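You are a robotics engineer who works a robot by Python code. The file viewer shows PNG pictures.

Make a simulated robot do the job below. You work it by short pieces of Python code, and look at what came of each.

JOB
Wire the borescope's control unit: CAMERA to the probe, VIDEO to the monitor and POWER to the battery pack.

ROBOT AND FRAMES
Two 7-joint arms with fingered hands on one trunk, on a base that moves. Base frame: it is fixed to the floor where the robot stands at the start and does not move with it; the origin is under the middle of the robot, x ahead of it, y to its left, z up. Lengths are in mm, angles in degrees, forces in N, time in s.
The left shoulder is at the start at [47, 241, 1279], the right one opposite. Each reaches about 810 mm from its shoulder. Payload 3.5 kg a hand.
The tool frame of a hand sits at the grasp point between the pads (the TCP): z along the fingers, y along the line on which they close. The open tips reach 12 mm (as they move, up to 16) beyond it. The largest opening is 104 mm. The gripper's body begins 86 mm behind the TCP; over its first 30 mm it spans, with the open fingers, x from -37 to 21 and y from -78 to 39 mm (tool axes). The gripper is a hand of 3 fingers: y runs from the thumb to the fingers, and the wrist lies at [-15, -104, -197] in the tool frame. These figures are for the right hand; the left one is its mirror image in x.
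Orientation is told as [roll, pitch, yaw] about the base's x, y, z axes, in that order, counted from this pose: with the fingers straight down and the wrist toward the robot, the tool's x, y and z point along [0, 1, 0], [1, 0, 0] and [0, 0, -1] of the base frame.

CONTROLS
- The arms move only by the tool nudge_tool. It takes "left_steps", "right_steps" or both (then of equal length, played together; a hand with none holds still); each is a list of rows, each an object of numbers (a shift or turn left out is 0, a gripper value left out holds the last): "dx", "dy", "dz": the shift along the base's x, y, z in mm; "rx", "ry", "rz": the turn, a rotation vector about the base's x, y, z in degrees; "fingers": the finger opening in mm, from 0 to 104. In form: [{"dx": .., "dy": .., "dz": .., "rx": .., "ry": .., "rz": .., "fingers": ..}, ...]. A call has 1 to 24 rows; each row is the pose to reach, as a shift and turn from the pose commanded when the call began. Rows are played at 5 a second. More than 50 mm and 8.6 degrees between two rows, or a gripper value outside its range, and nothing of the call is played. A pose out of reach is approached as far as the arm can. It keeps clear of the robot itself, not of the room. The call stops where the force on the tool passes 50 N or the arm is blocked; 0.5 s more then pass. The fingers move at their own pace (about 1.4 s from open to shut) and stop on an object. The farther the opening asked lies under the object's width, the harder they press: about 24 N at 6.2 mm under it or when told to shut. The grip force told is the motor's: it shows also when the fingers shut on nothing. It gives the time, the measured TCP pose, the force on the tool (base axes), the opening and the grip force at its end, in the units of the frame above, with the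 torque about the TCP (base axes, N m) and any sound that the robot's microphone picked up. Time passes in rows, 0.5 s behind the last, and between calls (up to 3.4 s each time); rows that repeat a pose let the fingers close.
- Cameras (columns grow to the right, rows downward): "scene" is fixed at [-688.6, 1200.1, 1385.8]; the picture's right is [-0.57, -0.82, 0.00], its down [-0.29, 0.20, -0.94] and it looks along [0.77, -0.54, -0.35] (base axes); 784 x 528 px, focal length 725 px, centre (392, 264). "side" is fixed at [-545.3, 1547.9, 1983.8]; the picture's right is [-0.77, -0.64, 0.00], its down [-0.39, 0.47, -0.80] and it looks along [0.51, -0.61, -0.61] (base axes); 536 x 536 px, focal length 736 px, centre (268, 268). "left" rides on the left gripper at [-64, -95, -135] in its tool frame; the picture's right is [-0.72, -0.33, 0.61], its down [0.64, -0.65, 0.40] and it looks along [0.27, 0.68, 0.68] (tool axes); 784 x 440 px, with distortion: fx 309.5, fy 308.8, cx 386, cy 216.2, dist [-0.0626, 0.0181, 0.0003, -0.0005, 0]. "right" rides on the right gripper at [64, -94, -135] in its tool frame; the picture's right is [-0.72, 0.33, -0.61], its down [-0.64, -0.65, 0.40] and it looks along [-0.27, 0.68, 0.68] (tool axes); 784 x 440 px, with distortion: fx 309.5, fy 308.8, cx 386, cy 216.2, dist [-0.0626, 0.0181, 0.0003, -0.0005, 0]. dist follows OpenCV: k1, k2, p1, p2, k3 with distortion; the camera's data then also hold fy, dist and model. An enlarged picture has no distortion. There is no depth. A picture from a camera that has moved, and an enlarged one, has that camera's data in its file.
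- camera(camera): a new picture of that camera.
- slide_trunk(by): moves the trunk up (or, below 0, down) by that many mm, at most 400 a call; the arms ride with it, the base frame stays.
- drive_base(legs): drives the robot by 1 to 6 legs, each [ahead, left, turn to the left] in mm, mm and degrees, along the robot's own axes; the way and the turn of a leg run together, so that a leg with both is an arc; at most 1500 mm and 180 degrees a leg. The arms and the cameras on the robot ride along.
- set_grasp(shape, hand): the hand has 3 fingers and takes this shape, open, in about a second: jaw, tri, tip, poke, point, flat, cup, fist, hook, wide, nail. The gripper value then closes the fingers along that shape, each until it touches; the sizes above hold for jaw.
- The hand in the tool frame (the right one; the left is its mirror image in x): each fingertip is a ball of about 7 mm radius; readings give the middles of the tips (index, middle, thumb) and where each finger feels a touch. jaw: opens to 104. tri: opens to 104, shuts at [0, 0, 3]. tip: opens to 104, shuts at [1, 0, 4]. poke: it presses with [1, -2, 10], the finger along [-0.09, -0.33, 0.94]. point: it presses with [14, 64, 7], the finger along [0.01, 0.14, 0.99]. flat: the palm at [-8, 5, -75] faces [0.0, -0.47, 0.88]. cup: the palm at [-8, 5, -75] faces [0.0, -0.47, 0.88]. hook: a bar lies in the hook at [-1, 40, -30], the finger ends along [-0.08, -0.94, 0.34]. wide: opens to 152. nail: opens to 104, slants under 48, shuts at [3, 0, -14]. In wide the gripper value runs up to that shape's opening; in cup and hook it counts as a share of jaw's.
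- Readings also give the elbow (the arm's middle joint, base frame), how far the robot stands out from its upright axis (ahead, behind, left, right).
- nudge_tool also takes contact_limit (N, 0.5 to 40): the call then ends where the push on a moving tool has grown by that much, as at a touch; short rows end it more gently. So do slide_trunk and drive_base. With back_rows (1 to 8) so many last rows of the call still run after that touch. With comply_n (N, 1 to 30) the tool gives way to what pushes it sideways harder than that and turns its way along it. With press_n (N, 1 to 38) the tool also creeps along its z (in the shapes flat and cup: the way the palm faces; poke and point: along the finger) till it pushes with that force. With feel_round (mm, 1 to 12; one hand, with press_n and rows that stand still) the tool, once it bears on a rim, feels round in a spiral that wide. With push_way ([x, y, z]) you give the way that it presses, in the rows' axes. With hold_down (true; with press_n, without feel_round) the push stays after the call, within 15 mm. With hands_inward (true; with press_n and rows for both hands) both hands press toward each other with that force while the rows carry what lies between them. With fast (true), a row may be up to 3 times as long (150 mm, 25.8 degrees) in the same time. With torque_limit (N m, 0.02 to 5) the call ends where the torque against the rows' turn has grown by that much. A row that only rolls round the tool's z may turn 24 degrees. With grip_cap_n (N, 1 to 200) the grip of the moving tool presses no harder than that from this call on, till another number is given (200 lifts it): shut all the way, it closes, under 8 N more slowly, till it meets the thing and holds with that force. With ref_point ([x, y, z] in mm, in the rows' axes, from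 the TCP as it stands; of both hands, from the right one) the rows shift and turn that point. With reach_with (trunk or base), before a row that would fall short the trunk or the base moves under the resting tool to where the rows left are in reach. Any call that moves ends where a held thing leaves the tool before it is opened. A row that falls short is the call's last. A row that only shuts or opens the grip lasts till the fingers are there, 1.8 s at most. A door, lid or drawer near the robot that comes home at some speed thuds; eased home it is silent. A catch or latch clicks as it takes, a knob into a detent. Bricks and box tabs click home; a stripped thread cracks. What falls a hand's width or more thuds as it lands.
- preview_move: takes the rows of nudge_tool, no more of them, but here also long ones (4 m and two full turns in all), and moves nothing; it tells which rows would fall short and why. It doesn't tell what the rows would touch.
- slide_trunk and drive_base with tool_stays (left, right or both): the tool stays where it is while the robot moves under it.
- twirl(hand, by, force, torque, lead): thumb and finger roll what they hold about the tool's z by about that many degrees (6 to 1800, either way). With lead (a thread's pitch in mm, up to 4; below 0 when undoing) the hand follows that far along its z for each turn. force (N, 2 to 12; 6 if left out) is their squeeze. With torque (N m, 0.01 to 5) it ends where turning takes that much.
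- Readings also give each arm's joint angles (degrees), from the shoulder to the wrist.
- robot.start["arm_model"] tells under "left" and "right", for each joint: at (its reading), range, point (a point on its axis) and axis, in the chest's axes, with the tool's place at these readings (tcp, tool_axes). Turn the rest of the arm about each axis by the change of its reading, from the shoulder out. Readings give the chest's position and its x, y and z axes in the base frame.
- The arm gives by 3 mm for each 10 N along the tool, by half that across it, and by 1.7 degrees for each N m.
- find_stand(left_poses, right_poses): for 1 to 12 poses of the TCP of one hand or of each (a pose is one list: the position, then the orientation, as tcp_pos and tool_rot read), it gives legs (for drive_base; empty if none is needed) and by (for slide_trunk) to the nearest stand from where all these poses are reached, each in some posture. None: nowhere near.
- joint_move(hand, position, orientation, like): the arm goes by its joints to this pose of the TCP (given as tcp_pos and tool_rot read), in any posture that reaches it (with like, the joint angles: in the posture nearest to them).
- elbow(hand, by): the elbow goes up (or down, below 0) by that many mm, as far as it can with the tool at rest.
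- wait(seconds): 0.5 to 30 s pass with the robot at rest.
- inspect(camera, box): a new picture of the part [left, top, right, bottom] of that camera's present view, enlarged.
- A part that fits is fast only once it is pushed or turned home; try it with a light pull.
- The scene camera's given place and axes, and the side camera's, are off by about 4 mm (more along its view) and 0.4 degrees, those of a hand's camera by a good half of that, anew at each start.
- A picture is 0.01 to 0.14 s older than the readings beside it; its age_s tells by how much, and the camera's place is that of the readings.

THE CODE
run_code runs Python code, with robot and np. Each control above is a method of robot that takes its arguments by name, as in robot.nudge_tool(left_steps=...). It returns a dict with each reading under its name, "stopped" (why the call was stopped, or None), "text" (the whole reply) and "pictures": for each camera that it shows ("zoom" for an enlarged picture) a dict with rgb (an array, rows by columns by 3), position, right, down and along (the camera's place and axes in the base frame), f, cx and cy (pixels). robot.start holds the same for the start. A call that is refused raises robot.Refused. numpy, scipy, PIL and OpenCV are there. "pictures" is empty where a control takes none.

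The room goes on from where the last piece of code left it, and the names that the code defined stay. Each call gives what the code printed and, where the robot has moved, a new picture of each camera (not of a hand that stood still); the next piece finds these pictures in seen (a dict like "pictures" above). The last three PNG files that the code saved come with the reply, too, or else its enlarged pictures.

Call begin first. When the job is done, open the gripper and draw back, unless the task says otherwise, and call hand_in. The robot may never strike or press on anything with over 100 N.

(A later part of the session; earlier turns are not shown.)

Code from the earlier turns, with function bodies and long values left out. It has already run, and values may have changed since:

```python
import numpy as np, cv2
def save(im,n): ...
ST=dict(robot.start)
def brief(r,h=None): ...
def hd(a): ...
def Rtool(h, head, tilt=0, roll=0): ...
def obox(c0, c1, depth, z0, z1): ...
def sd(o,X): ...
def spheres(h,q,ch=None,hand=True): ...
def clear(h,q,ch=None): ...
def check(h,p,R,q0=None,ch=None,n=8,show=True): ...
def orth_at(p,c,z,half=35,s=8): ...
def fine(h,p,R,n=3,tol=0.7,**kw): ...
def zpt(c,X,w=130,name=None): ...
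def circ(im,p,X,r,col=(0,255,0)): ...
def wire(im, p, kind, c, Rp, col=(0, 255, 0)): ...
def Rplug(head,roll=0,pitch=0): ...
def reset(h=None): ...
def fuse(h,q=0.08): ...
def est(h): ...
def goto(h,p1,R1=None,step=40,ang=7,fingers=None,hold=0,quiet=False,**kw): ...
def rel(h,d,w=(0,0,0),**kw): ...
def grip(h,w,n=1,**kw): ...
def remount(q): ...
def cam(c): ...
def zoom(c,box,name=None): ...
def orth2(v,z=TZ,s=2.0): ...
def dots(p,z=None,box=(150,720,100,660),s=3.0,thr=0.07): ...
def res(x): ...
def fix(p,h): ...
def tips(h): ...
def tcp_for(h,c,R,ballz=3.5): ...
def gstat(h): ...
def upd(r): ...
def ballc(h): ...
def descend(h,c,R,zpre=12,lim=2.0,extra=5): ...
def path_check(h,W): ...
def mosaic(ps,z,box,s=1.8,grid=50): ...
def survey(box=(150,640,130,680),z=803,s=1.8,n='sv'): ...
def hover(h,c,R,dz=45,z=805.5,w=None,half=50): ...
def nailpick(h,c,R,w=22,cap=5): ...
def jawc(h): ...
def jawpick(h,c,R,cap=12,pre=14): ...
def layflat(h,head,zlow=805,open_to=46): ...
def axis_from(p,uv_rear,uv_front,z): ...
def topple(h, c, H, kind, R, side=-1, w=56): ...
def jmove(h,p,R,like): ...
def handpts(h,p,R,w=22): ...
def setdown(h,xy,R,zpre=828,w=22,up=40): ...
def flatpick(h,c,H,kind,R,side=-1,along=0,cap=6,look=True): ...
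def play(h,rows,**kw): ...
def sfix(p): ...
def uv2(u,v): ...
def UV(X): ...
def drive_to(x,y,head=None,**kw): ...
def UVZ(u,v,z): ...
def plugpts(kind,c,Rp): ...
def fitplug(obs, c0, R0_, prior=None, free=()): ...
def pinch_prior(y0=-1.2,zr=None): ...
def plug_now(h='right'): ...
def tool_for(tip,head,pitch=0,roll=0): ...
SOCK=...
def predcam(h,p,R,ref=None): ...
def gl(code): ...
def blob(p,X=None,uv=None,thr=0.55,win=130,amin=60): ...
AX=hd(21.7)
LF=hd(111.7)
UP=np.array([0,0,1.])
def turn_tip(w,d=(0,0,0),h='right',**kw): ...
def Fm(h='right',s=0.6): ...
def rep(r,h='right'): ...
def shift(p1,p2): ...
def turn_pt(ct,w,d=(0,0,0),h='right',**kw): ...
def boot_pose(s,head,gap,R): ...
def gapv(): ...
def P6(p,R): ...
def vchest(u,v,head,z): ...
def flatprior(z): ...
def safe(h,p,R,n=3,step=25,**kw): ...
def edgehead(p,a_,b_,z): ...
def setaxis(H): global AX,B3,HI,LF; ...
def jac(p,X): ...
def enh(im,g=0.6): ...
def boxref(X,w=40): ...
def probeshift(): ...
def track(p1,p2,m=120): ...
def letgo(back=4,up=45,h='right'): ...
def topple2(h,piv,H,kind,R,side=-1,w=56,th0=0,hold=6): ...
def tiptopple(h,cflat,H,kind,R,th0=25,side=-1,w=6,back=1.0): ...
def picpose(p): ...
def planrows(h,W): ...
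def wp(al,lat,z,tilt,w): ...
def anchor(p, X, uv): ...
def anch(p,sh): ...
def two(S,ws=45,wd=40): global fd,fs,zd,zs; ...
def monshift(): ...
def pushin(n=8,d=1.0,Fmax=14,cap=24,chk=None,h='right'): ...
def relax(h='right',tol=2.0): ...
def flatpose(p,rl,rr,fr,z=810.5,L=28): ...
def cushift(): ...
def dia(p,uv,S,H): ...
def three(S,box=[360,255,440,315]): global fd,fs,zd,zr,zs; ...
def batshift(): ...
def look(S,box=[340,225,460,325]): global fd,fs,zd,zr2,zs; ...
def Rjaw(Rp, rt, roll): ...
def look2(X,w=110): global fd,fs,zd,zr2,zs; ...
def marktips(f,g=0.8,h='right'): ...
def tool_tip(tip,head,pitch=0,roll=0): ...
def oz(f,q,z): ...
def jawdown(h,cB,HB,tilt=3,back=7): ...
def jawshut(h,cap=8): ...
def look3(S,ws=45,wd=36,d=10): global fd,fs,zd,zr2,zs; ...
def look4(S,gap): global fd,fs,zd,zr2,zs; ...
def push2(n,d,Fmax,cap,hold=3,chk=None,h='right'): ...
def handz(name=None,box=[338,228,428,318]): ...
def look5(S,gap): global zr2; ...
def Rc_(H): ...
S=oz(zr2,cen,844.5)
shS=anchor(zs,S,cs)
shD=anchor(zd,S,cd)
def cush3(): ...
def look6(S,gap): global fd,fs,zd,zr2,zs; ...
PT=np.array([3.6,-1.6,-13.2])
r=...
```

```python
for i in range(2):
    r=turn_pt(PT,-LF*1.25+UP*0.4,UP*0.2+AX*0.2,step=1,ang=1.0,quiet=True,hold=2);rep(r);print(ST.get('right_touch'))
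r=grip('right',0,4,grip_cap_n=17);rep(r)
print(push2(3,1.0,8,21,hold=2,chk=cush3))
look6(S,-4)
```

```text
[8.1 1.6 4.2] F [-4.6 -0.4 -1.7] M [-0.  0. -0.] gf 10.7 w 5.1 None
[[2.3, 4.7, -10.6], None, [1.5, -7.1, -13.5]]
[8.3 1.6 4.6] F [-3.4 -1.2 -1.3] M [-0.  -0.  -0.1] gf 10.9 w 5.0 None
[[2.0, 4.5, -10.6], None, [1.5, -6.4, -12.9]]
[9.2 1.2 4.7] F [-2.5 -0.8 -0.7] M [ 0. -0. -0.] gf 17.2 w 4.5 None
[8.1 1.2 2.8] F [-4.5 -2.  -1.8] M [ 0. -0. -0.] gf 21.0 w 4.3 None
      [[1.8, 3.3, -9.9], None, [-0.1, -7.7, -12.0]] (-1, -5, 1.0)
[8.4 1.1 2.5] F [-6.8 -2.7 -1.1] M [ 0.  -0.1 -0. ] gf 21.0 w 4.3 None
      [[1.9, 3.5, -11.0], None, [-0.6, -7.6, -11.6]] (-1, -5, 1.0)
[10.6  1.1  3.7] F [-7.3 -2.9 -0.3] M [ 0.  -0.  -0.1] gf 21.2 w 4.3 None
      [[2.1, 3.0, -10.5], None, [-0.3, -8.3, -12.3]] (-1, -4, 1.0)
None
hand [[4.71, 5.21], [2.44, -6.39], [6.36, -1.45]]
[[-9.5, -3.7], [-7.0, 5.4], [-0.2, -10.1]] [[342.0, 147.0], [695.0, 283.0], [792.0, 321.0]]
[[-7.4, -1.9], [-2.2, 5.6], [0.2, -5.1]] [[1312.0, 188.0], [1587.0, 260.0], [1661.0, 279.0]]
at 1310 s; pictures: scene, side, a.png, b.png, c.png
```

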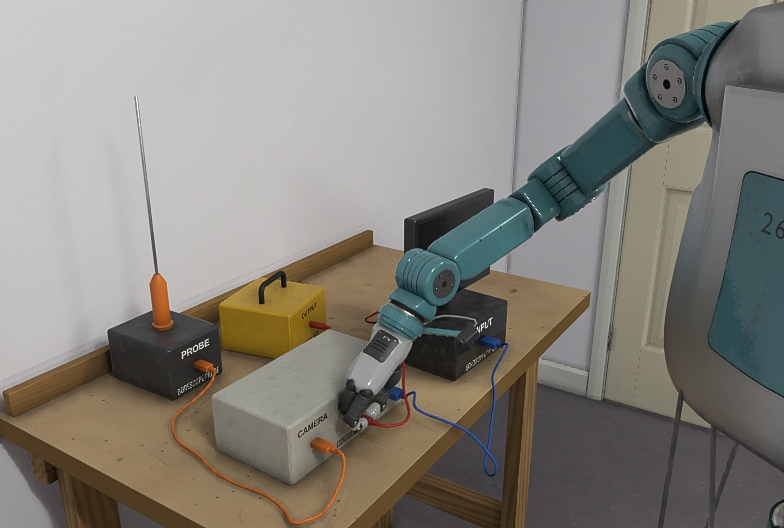

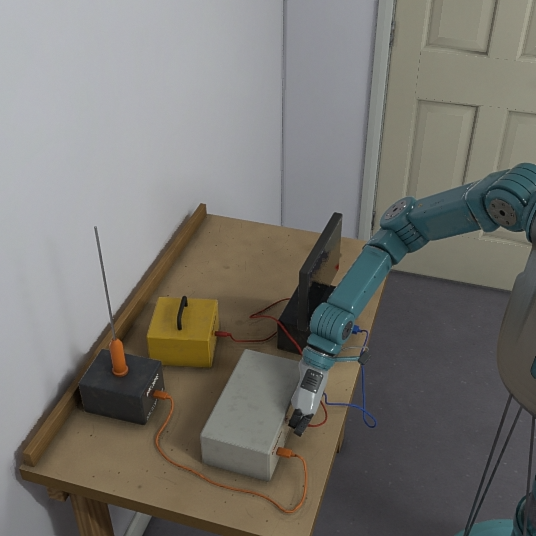

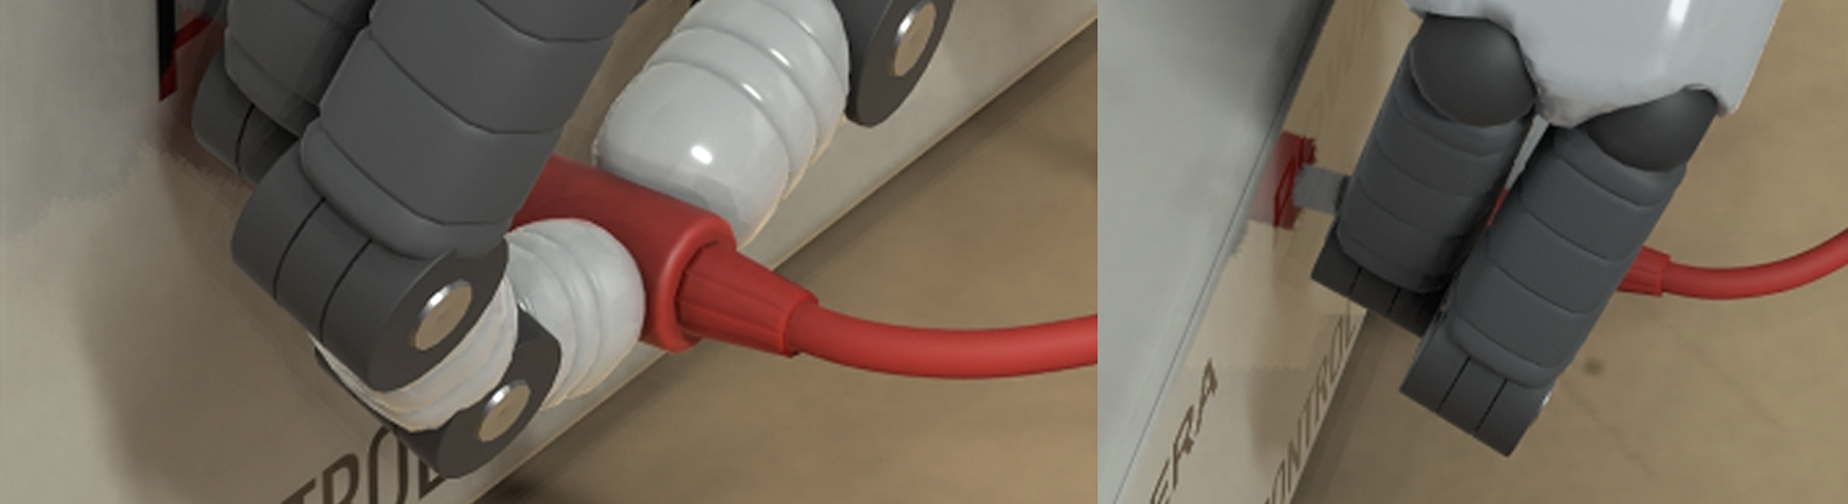

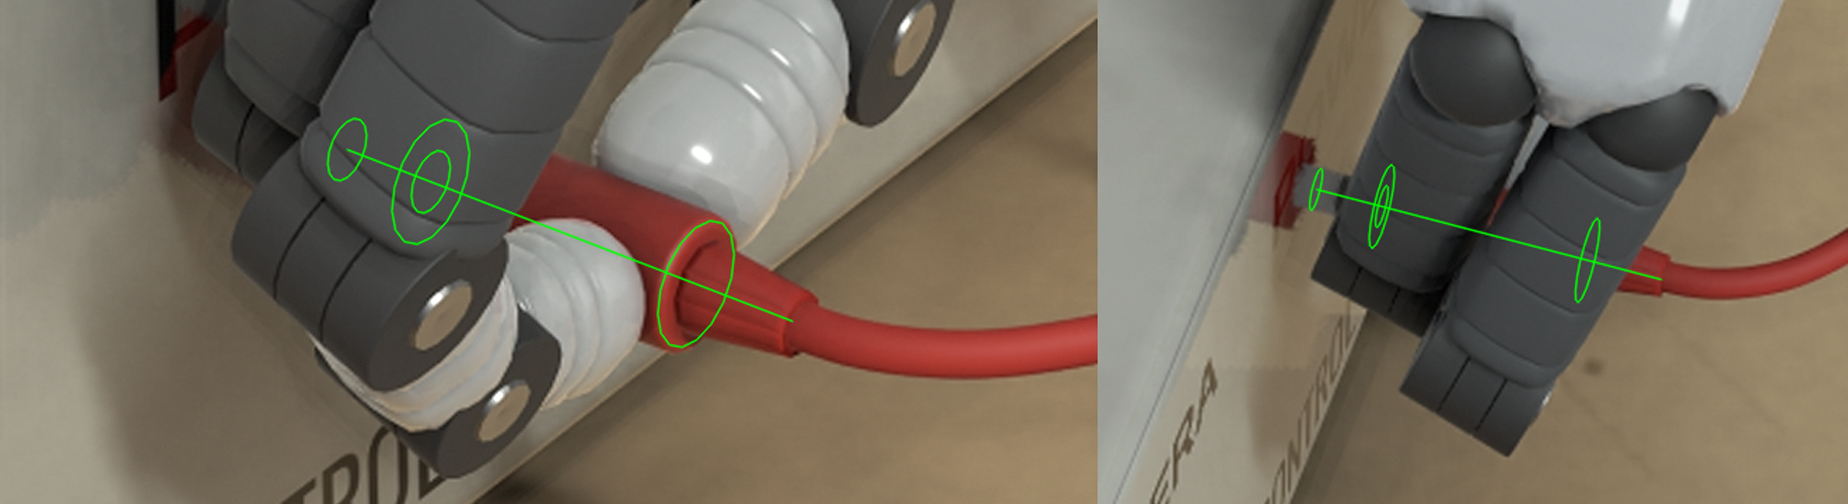

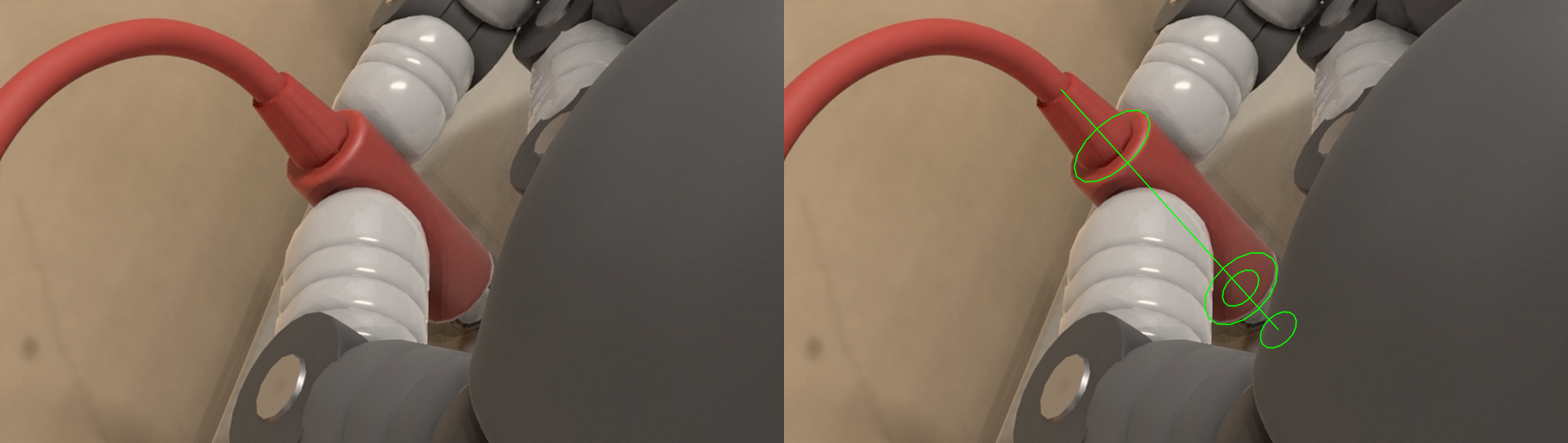

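```python
r=turn_pt(PT,-UP*2.2,LF*0.2,step=1,ang=0.8,quiet=True,hold=3);rep(r);print(ST.get('right_touch'))
CU4=zoom('scene',[275,440,335,490])
def cush4():return track(CU4,zoom('scene',[275,440,335,490]))
print(push2(7,1.0,12.8,23,hold=2,chk=cush4))
look6(S,-8)
```

```text
[10.2  1.3  3.5] F [-6.  -1.1 -2.8] M [ 0.  -0.  -0.1] gf 20.4 w 4.3 None
[[2.1, 3.4, -10.9], None, [1.0, -9.0, -11.6]]
[10.6  1.7  3.3] F [-7.1  2.1 -2.2] M [ 0. -0. -0.] gf 23.4 w 4.3 None
      [[1.8, 2.9, -11.1], None, [0.4, -8.3, -13.7]] (0, 0, 1.0)
[11.1  2.   2.9] F [-7.8  0.9 -2.4] M [ 0. -0. -0.] gf 23.1 w 4.3 None
      [[2.1, 3.2, -10.9], None, [1.2, -8.0, -12.9]] (0, 0, 1.0)
[12.2  2.8  4.7] F [-10.2   1.3  -1.6] M [-0.  -0.1 -0. ] gf 23.0 w 4.3 None
      [[1.7, 3.1, -11.0], None, [1.8, -8.0, -12.5]] (0, 0, 1.0)
[12.4  2.7  5. ] F [-10.7   1.7  -0.2] M [ 0.  -0.1  0. ] gf 23.1 w 4.3 None
      [[2.0, 3.3, -9.8], None, [2.0, -7.3, -13.4]] (0, 0, 1.0)
[13.9  0.7  2.5] F [-8.5  1.1 -2.5] M [ 0.  -0.1  0. ] gf 23.1 w 4.3 None
      [[2.5, 3.5, -10.4], None, [1.3, -7.0, -13.4]] (0, 0, 1.0)
[14.   0.8  2.6] F [-9.4  0.  -2.1] M [-0.  -0.1 -0. ] gf 23.2 w 4.3 None
      [[1.5, 3.6, -11.2], None, [1.7, -6.5, -12.9]] (-1, 0, 1.0)
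  !! heard: snap
[15.1  3.5  2. ] F [-9.3 -1.1 -2. ] M [ 0.1 -0.1 -0.1] gf 22.5 w 4.3 None
      [[2.3, 3.6, -11.1], [-15.5, 26.3, -28.8], [1.7, -7.5, -11.8]] (-1, 0, 1.0)
snap
hand [[5.02, 5.1], [2.43, -6.66], [6.36, -1.56]]
[[-9.6, -3.7], [-7.1, 5.4], [-0.2, -10.3]] [[319.0, 140.0], [675.0, 277.0], [772.0, 315.0]]
[[-7.4, -1.9], [-2.2, 5.6], [0.2, -5.1]] [[1298.0, 196.0], [1573.0, 267.0], [1647.0, 287.0]]
at 1320 s; pictures: scene, right, side, a.png, b.png, c.png
```

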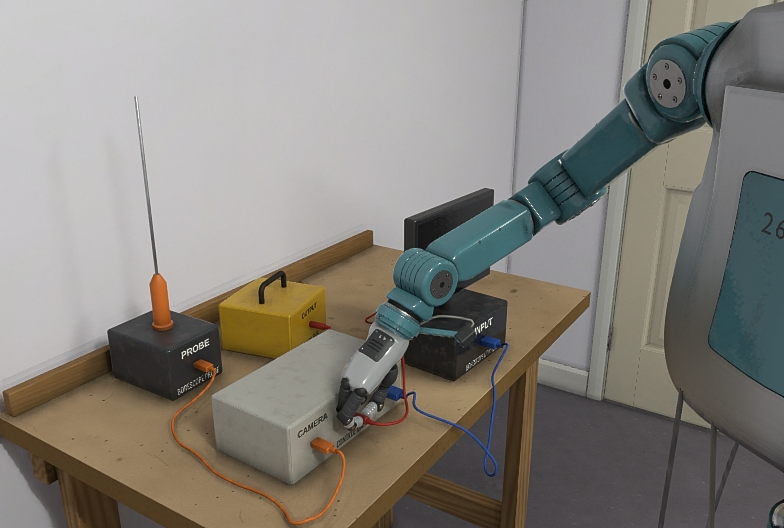

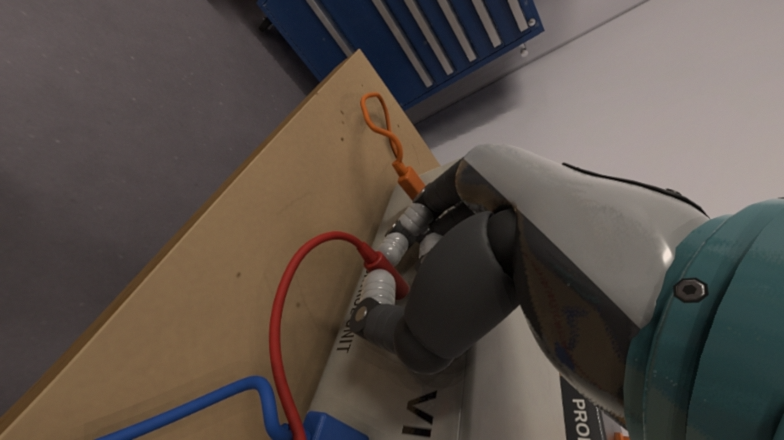

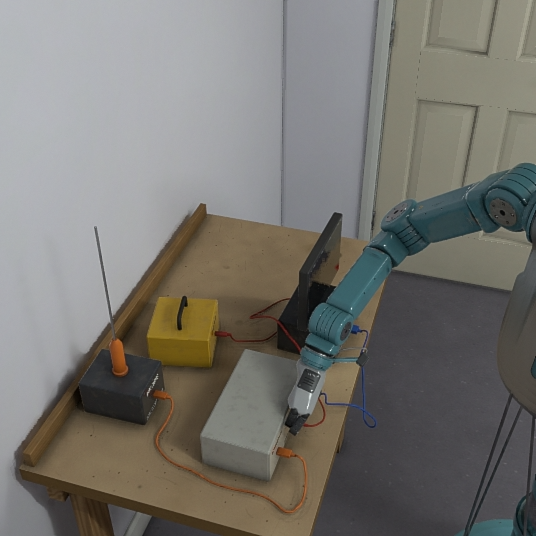

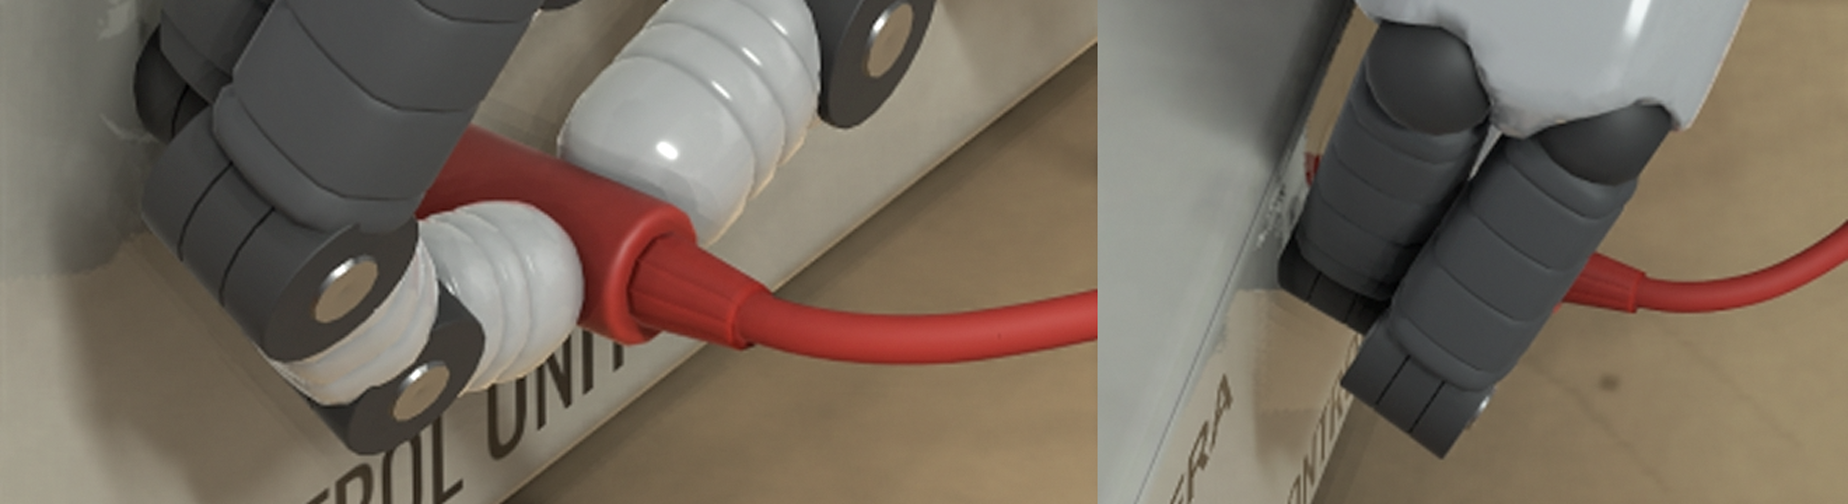

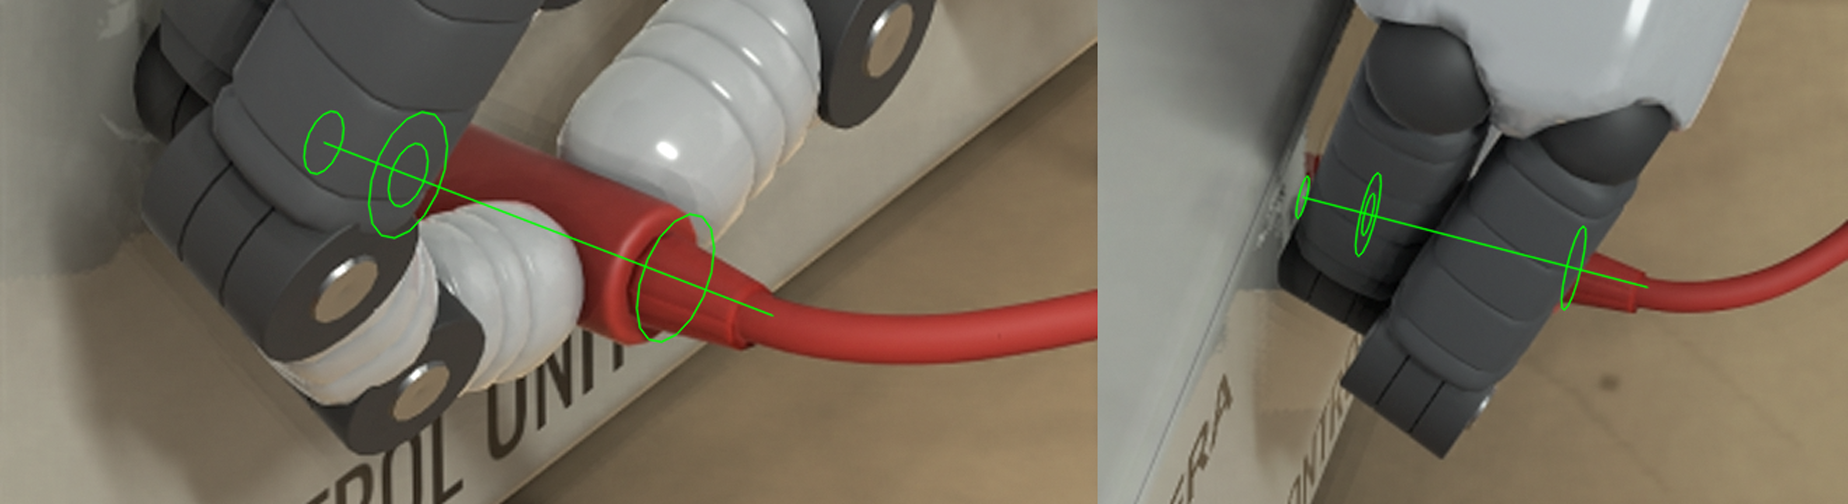

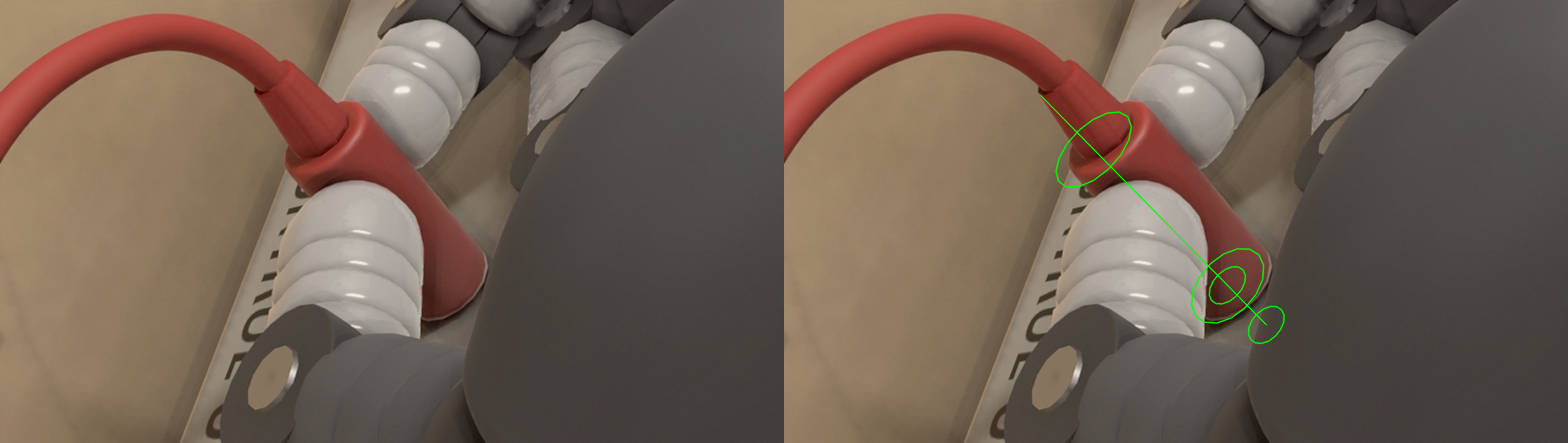

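```python
print(push2(1,1.0,12,23,hold=2,chk=cush4))
relax()
grip('right',30,5,grip_cap_n=12)
r=rel('right',-AX*5,step=2,quiet=True);r=rel('right',-AX*12+UP*60,step=8,quiet=True,contact_limit=4);gstat('right')
p,R=est('right');ok=safe('right',p-AX*110+UP*150-LF*10,R,n=3,step=20,contact_limit=5)
upd(robot.set_grasp(shape='jaw',hand='right'));reset('right');gstat('right')
def finalviews():
    ims=[];ims2=[]
    for k,H in (('CAM',20.7),('POW',20.7),('VID',20.7),('MON',18),('PRB',22),('BAT',35.3)):
        X=SOCK[k]-hd(H)*10
        ims.append(cv2.resize(enh(zpt('side',X-shD,40)['rgb'],0.8),(420,420)));ims2.append(cv2.resize(enh(zpt('scene',X-shS,66)['rgb'],0.8),(520,350)))
    save(np.vstack([np.hstack(ims[:3]),np.hstack(ims[3:])]),'a');save(np.vstack([np.hstack(ims2[:3]),np.hstack(ims2[3:])]),'b')
finalviews();save(enh(zoom('side',[60,240,400,536])['rgb'],0.9),'c')
```

```text
[15.5  3.1  1.9] F [-9.8 -1.1 -1.6] M [ 0.  -0.1 -0. ] gf 22.7 w 4.3 None
      [[2.6, 3.1, -10.5], [-15.7, 24.4, -28.4], [0.4, -8.0, -11.5]] (-1, 0, 1.0)
None
[14.6  0.2  3.6] F [-2.1 -1.  -3. ] M [ 0.  -0.  -0.1] gf 22.9 w 3.8 None
 grip w 30.7 gf 0.1 tips [[1.9, 21.6, -13.3], [-9.1, -3.1, -47.5], [2.5, -23.5, -15.5]] touch None F [-0.8, 0.1, 0.0]
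  [est jump right [ 20.   10.5 -26.7] ]
  !! right hand out of reach, approached as far as the arm can: row 2 (row 2: joint 4 at its end (1 is at the shoulder); short by 3.0 mm and 0.0 degrees)
HALT None (111, 'screen', 'elbow')
t1337 stopped=None
 right pos [-60.2, 709.1, 1018.0] rot [-12.9, -2.8, 107.7] F [0.0, 0.6, 0.1] M [0.01, 0.06, -0.02] w 30.7 gf 0.0 elbow [64.0, 342.6, 1163.7] q [-23.0, 60.2, 13.3, 143.9, 41.3, -65.4, 10.7]
 grip w 92.8 gf 0.2 tips [[5.2, 58.6, 3.3], [-11.9, 51.9, 3.8], [2.5, -57.3, 1.4]] touch None F [-1.2, 0.6, 0.5]
at 1352 s; pictures: scene, right, side, a.png, b.png, c.png
```

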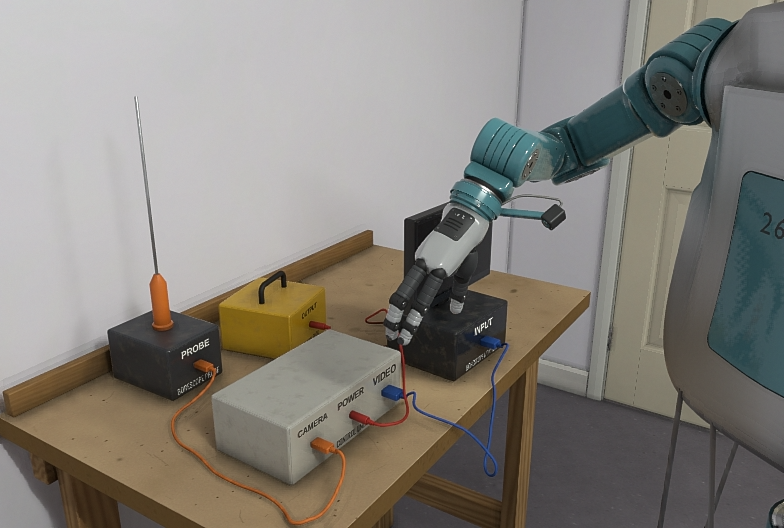

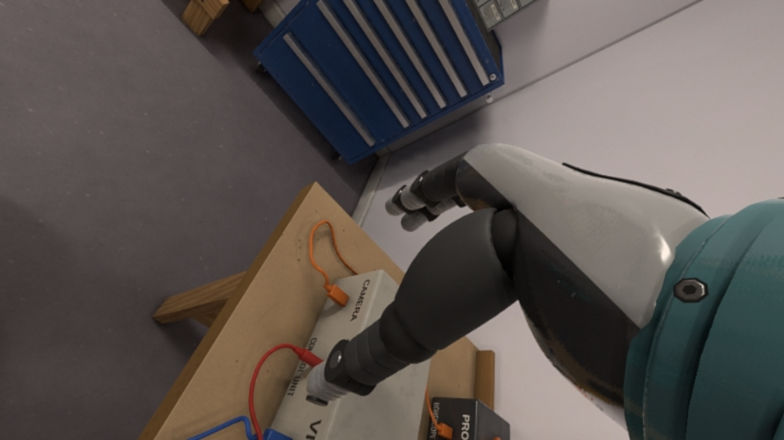

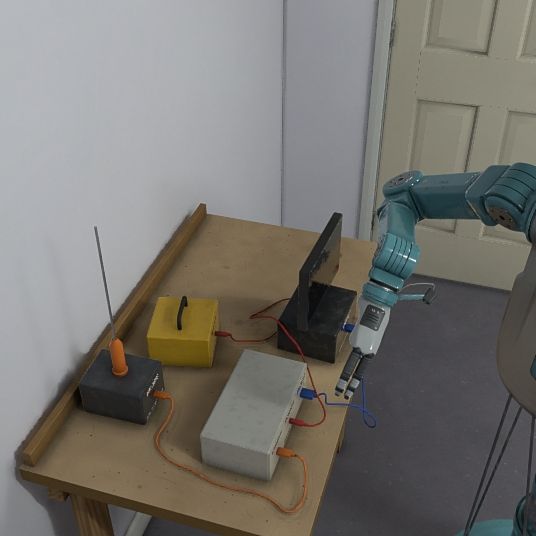

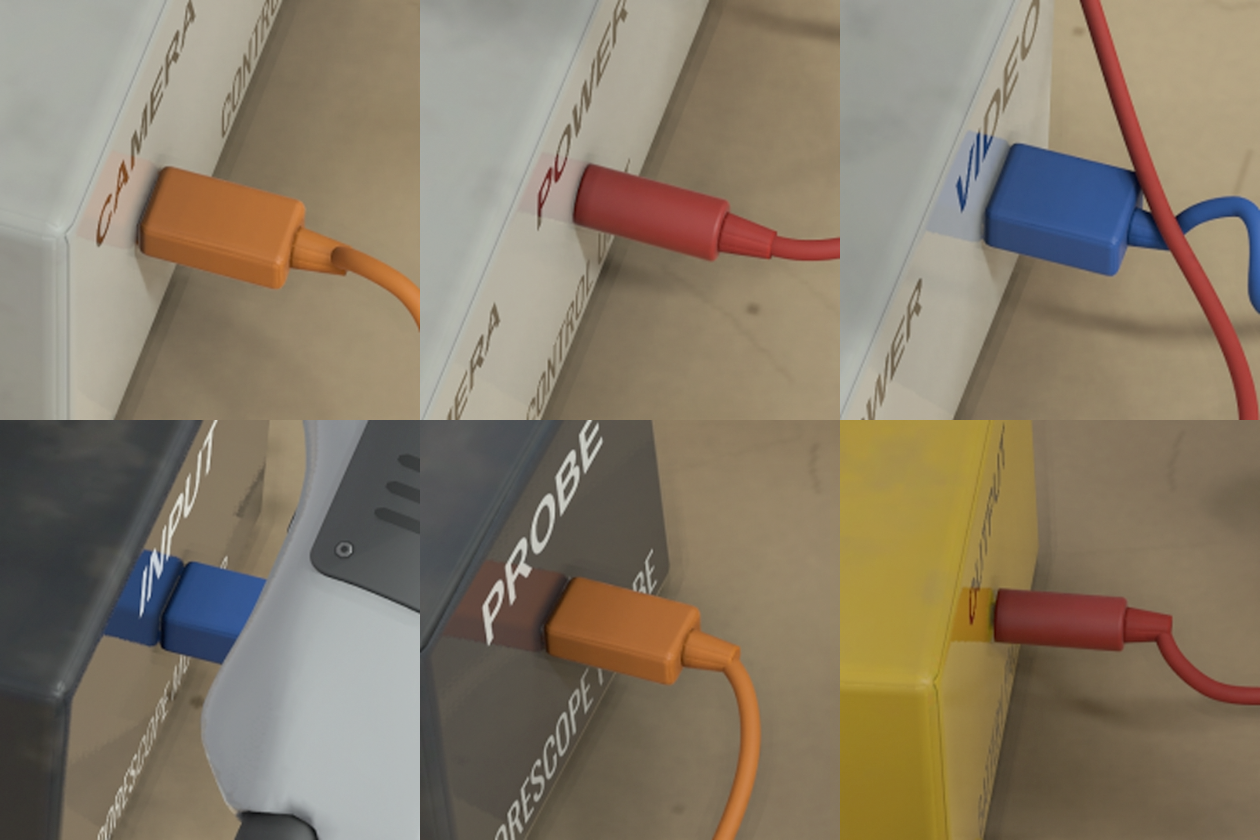

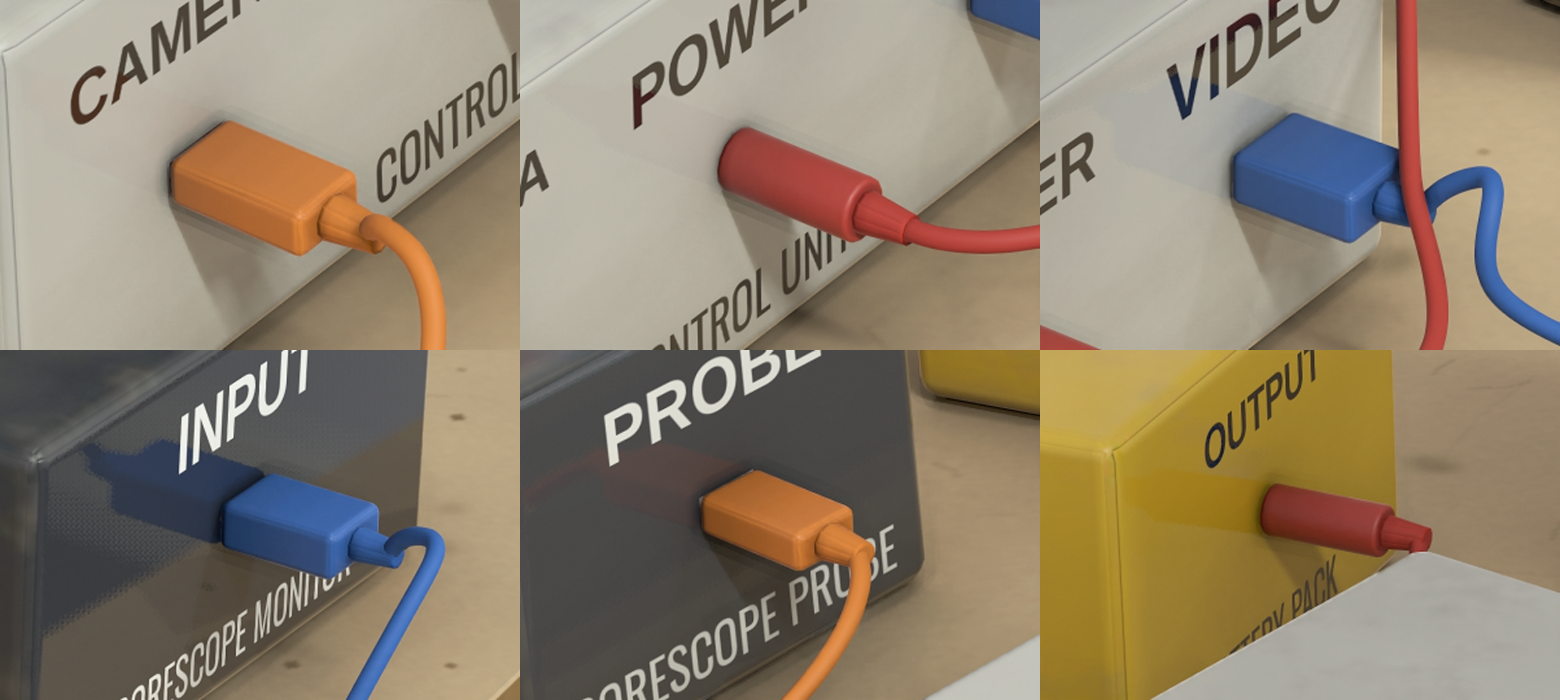

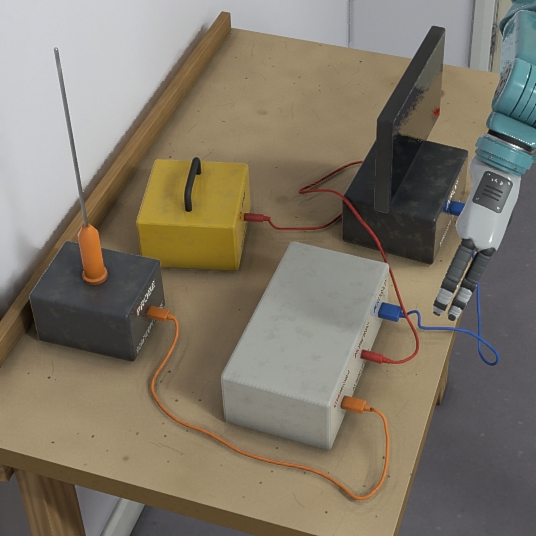

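```python
b=uv2(-340,440);drive_to(b[0],b[1],None,contact_limit=8)
r=upd(robot.wait(seconds=5));print(r['text'][-300:])
finalviews()
s0=robot.start['pictures']['scene']['rgb'];s1=cam('scene')['rgb']
save(np.vstack([np.hstack([s0[80:528,60:620],s1[80:528,60:620]])]),'c')
```

```text
base [-480.3, 280.0, 79.8] [-340.  440.] None right [-105.0, 560.1, 1019.3] [112. 559.]
10.7]
right_elbow: [20.5, 194.0, 1164.8]
trunk travel left (down, up): [-401.0, 353.0]
robot x, y, heading: [-480.3, 279.8, 79.8]
stands out: [434.0, 240.0, 596.0, 583.0]
chest position: [-475.4, 301.4, 1306.7]
chest axes: [[0.1761, 0.9825, -0.0612], [-0.9843, 0.1764, 0.0], [0.0108, 0.0603, 0.9981]]
at 1378 s; pictures: scene, right, left, side, a.png, b.png, c.png
```

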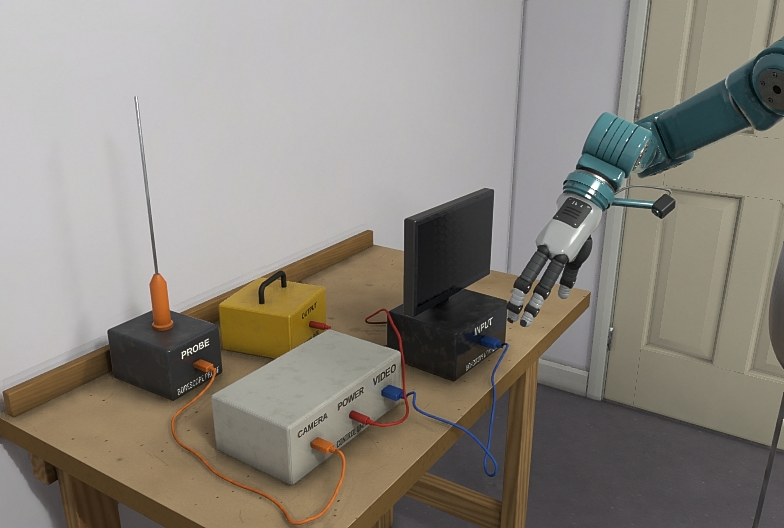

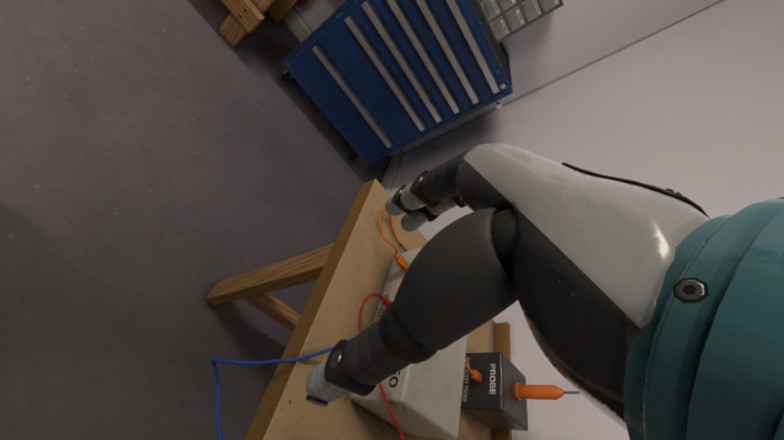

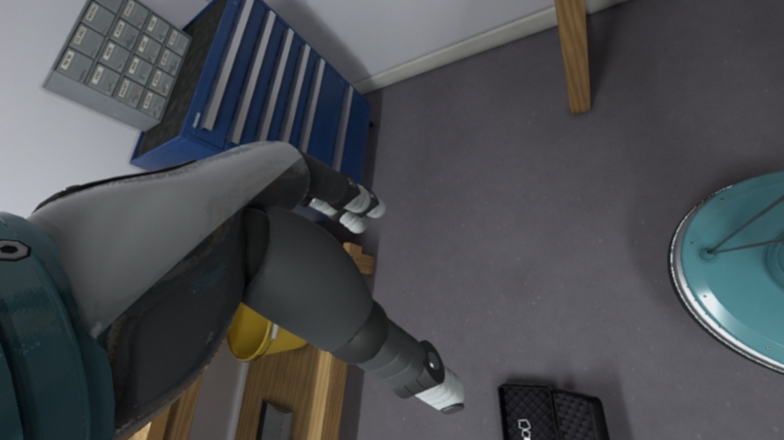

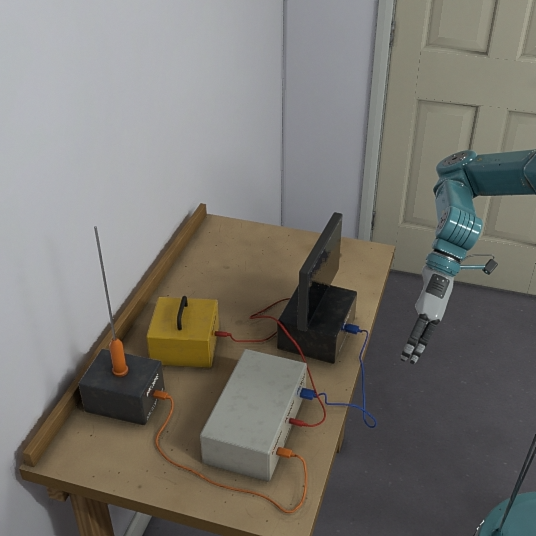

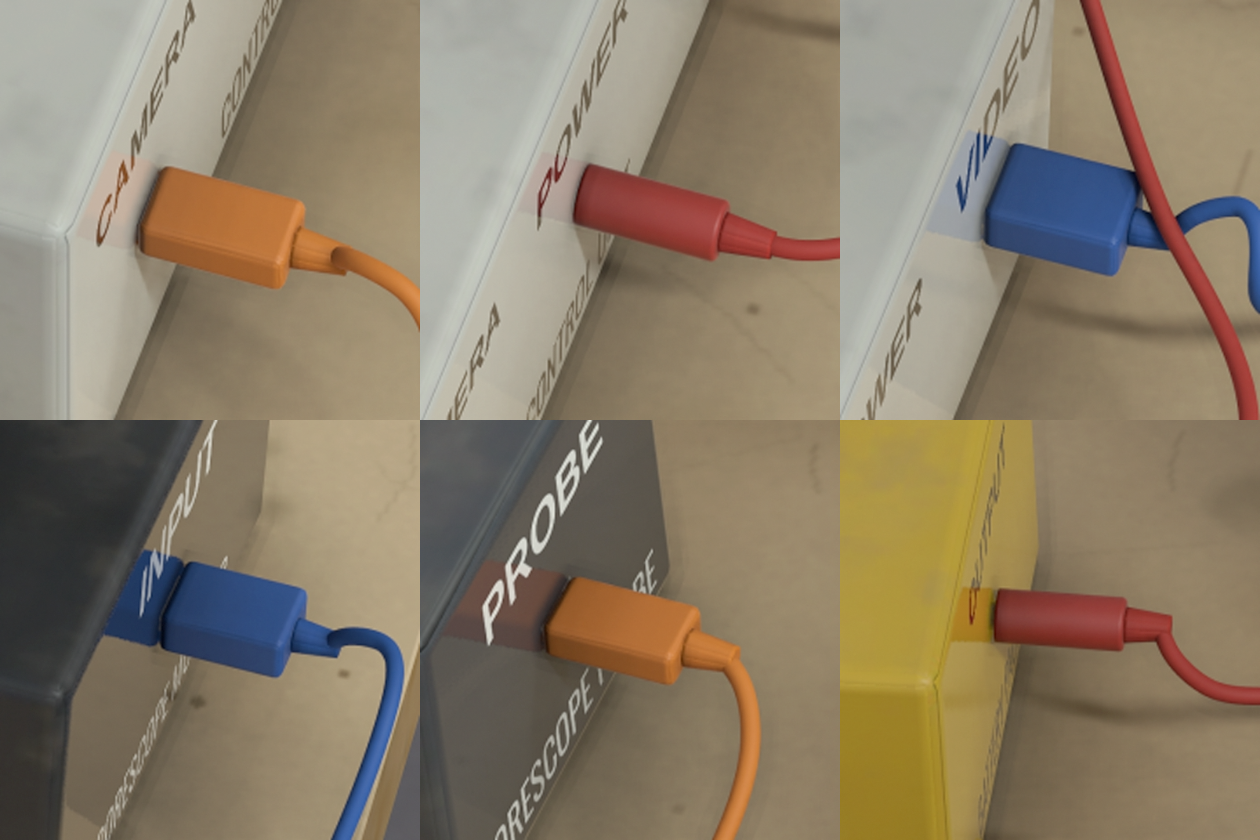

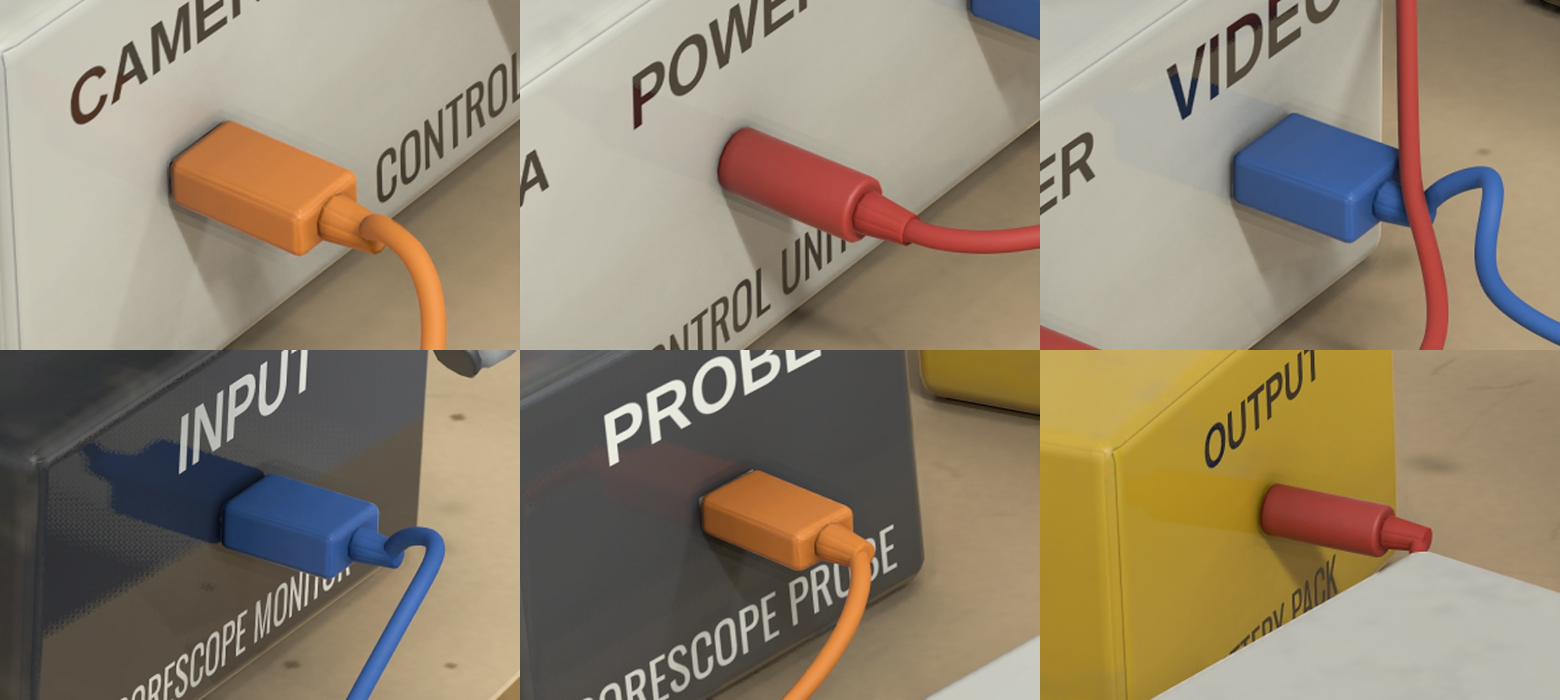

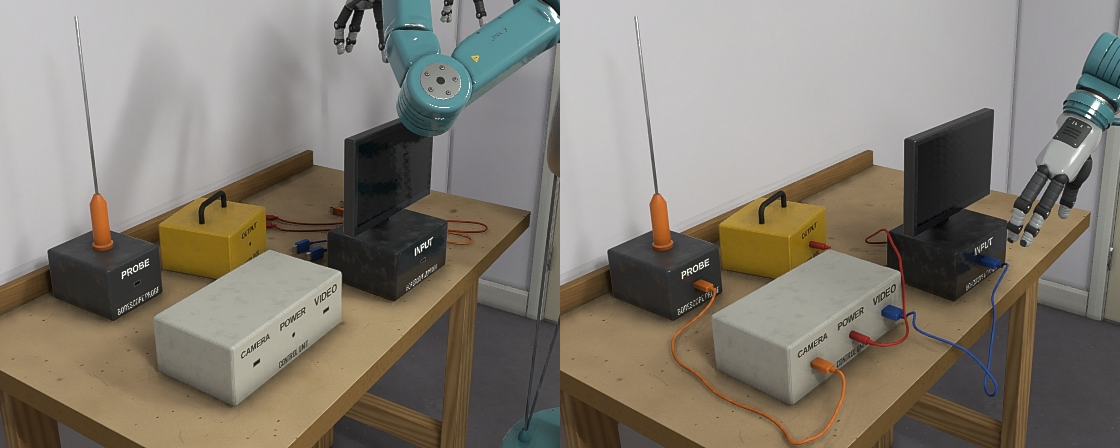

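Request:
hand_in()

```text
Handed in.
```

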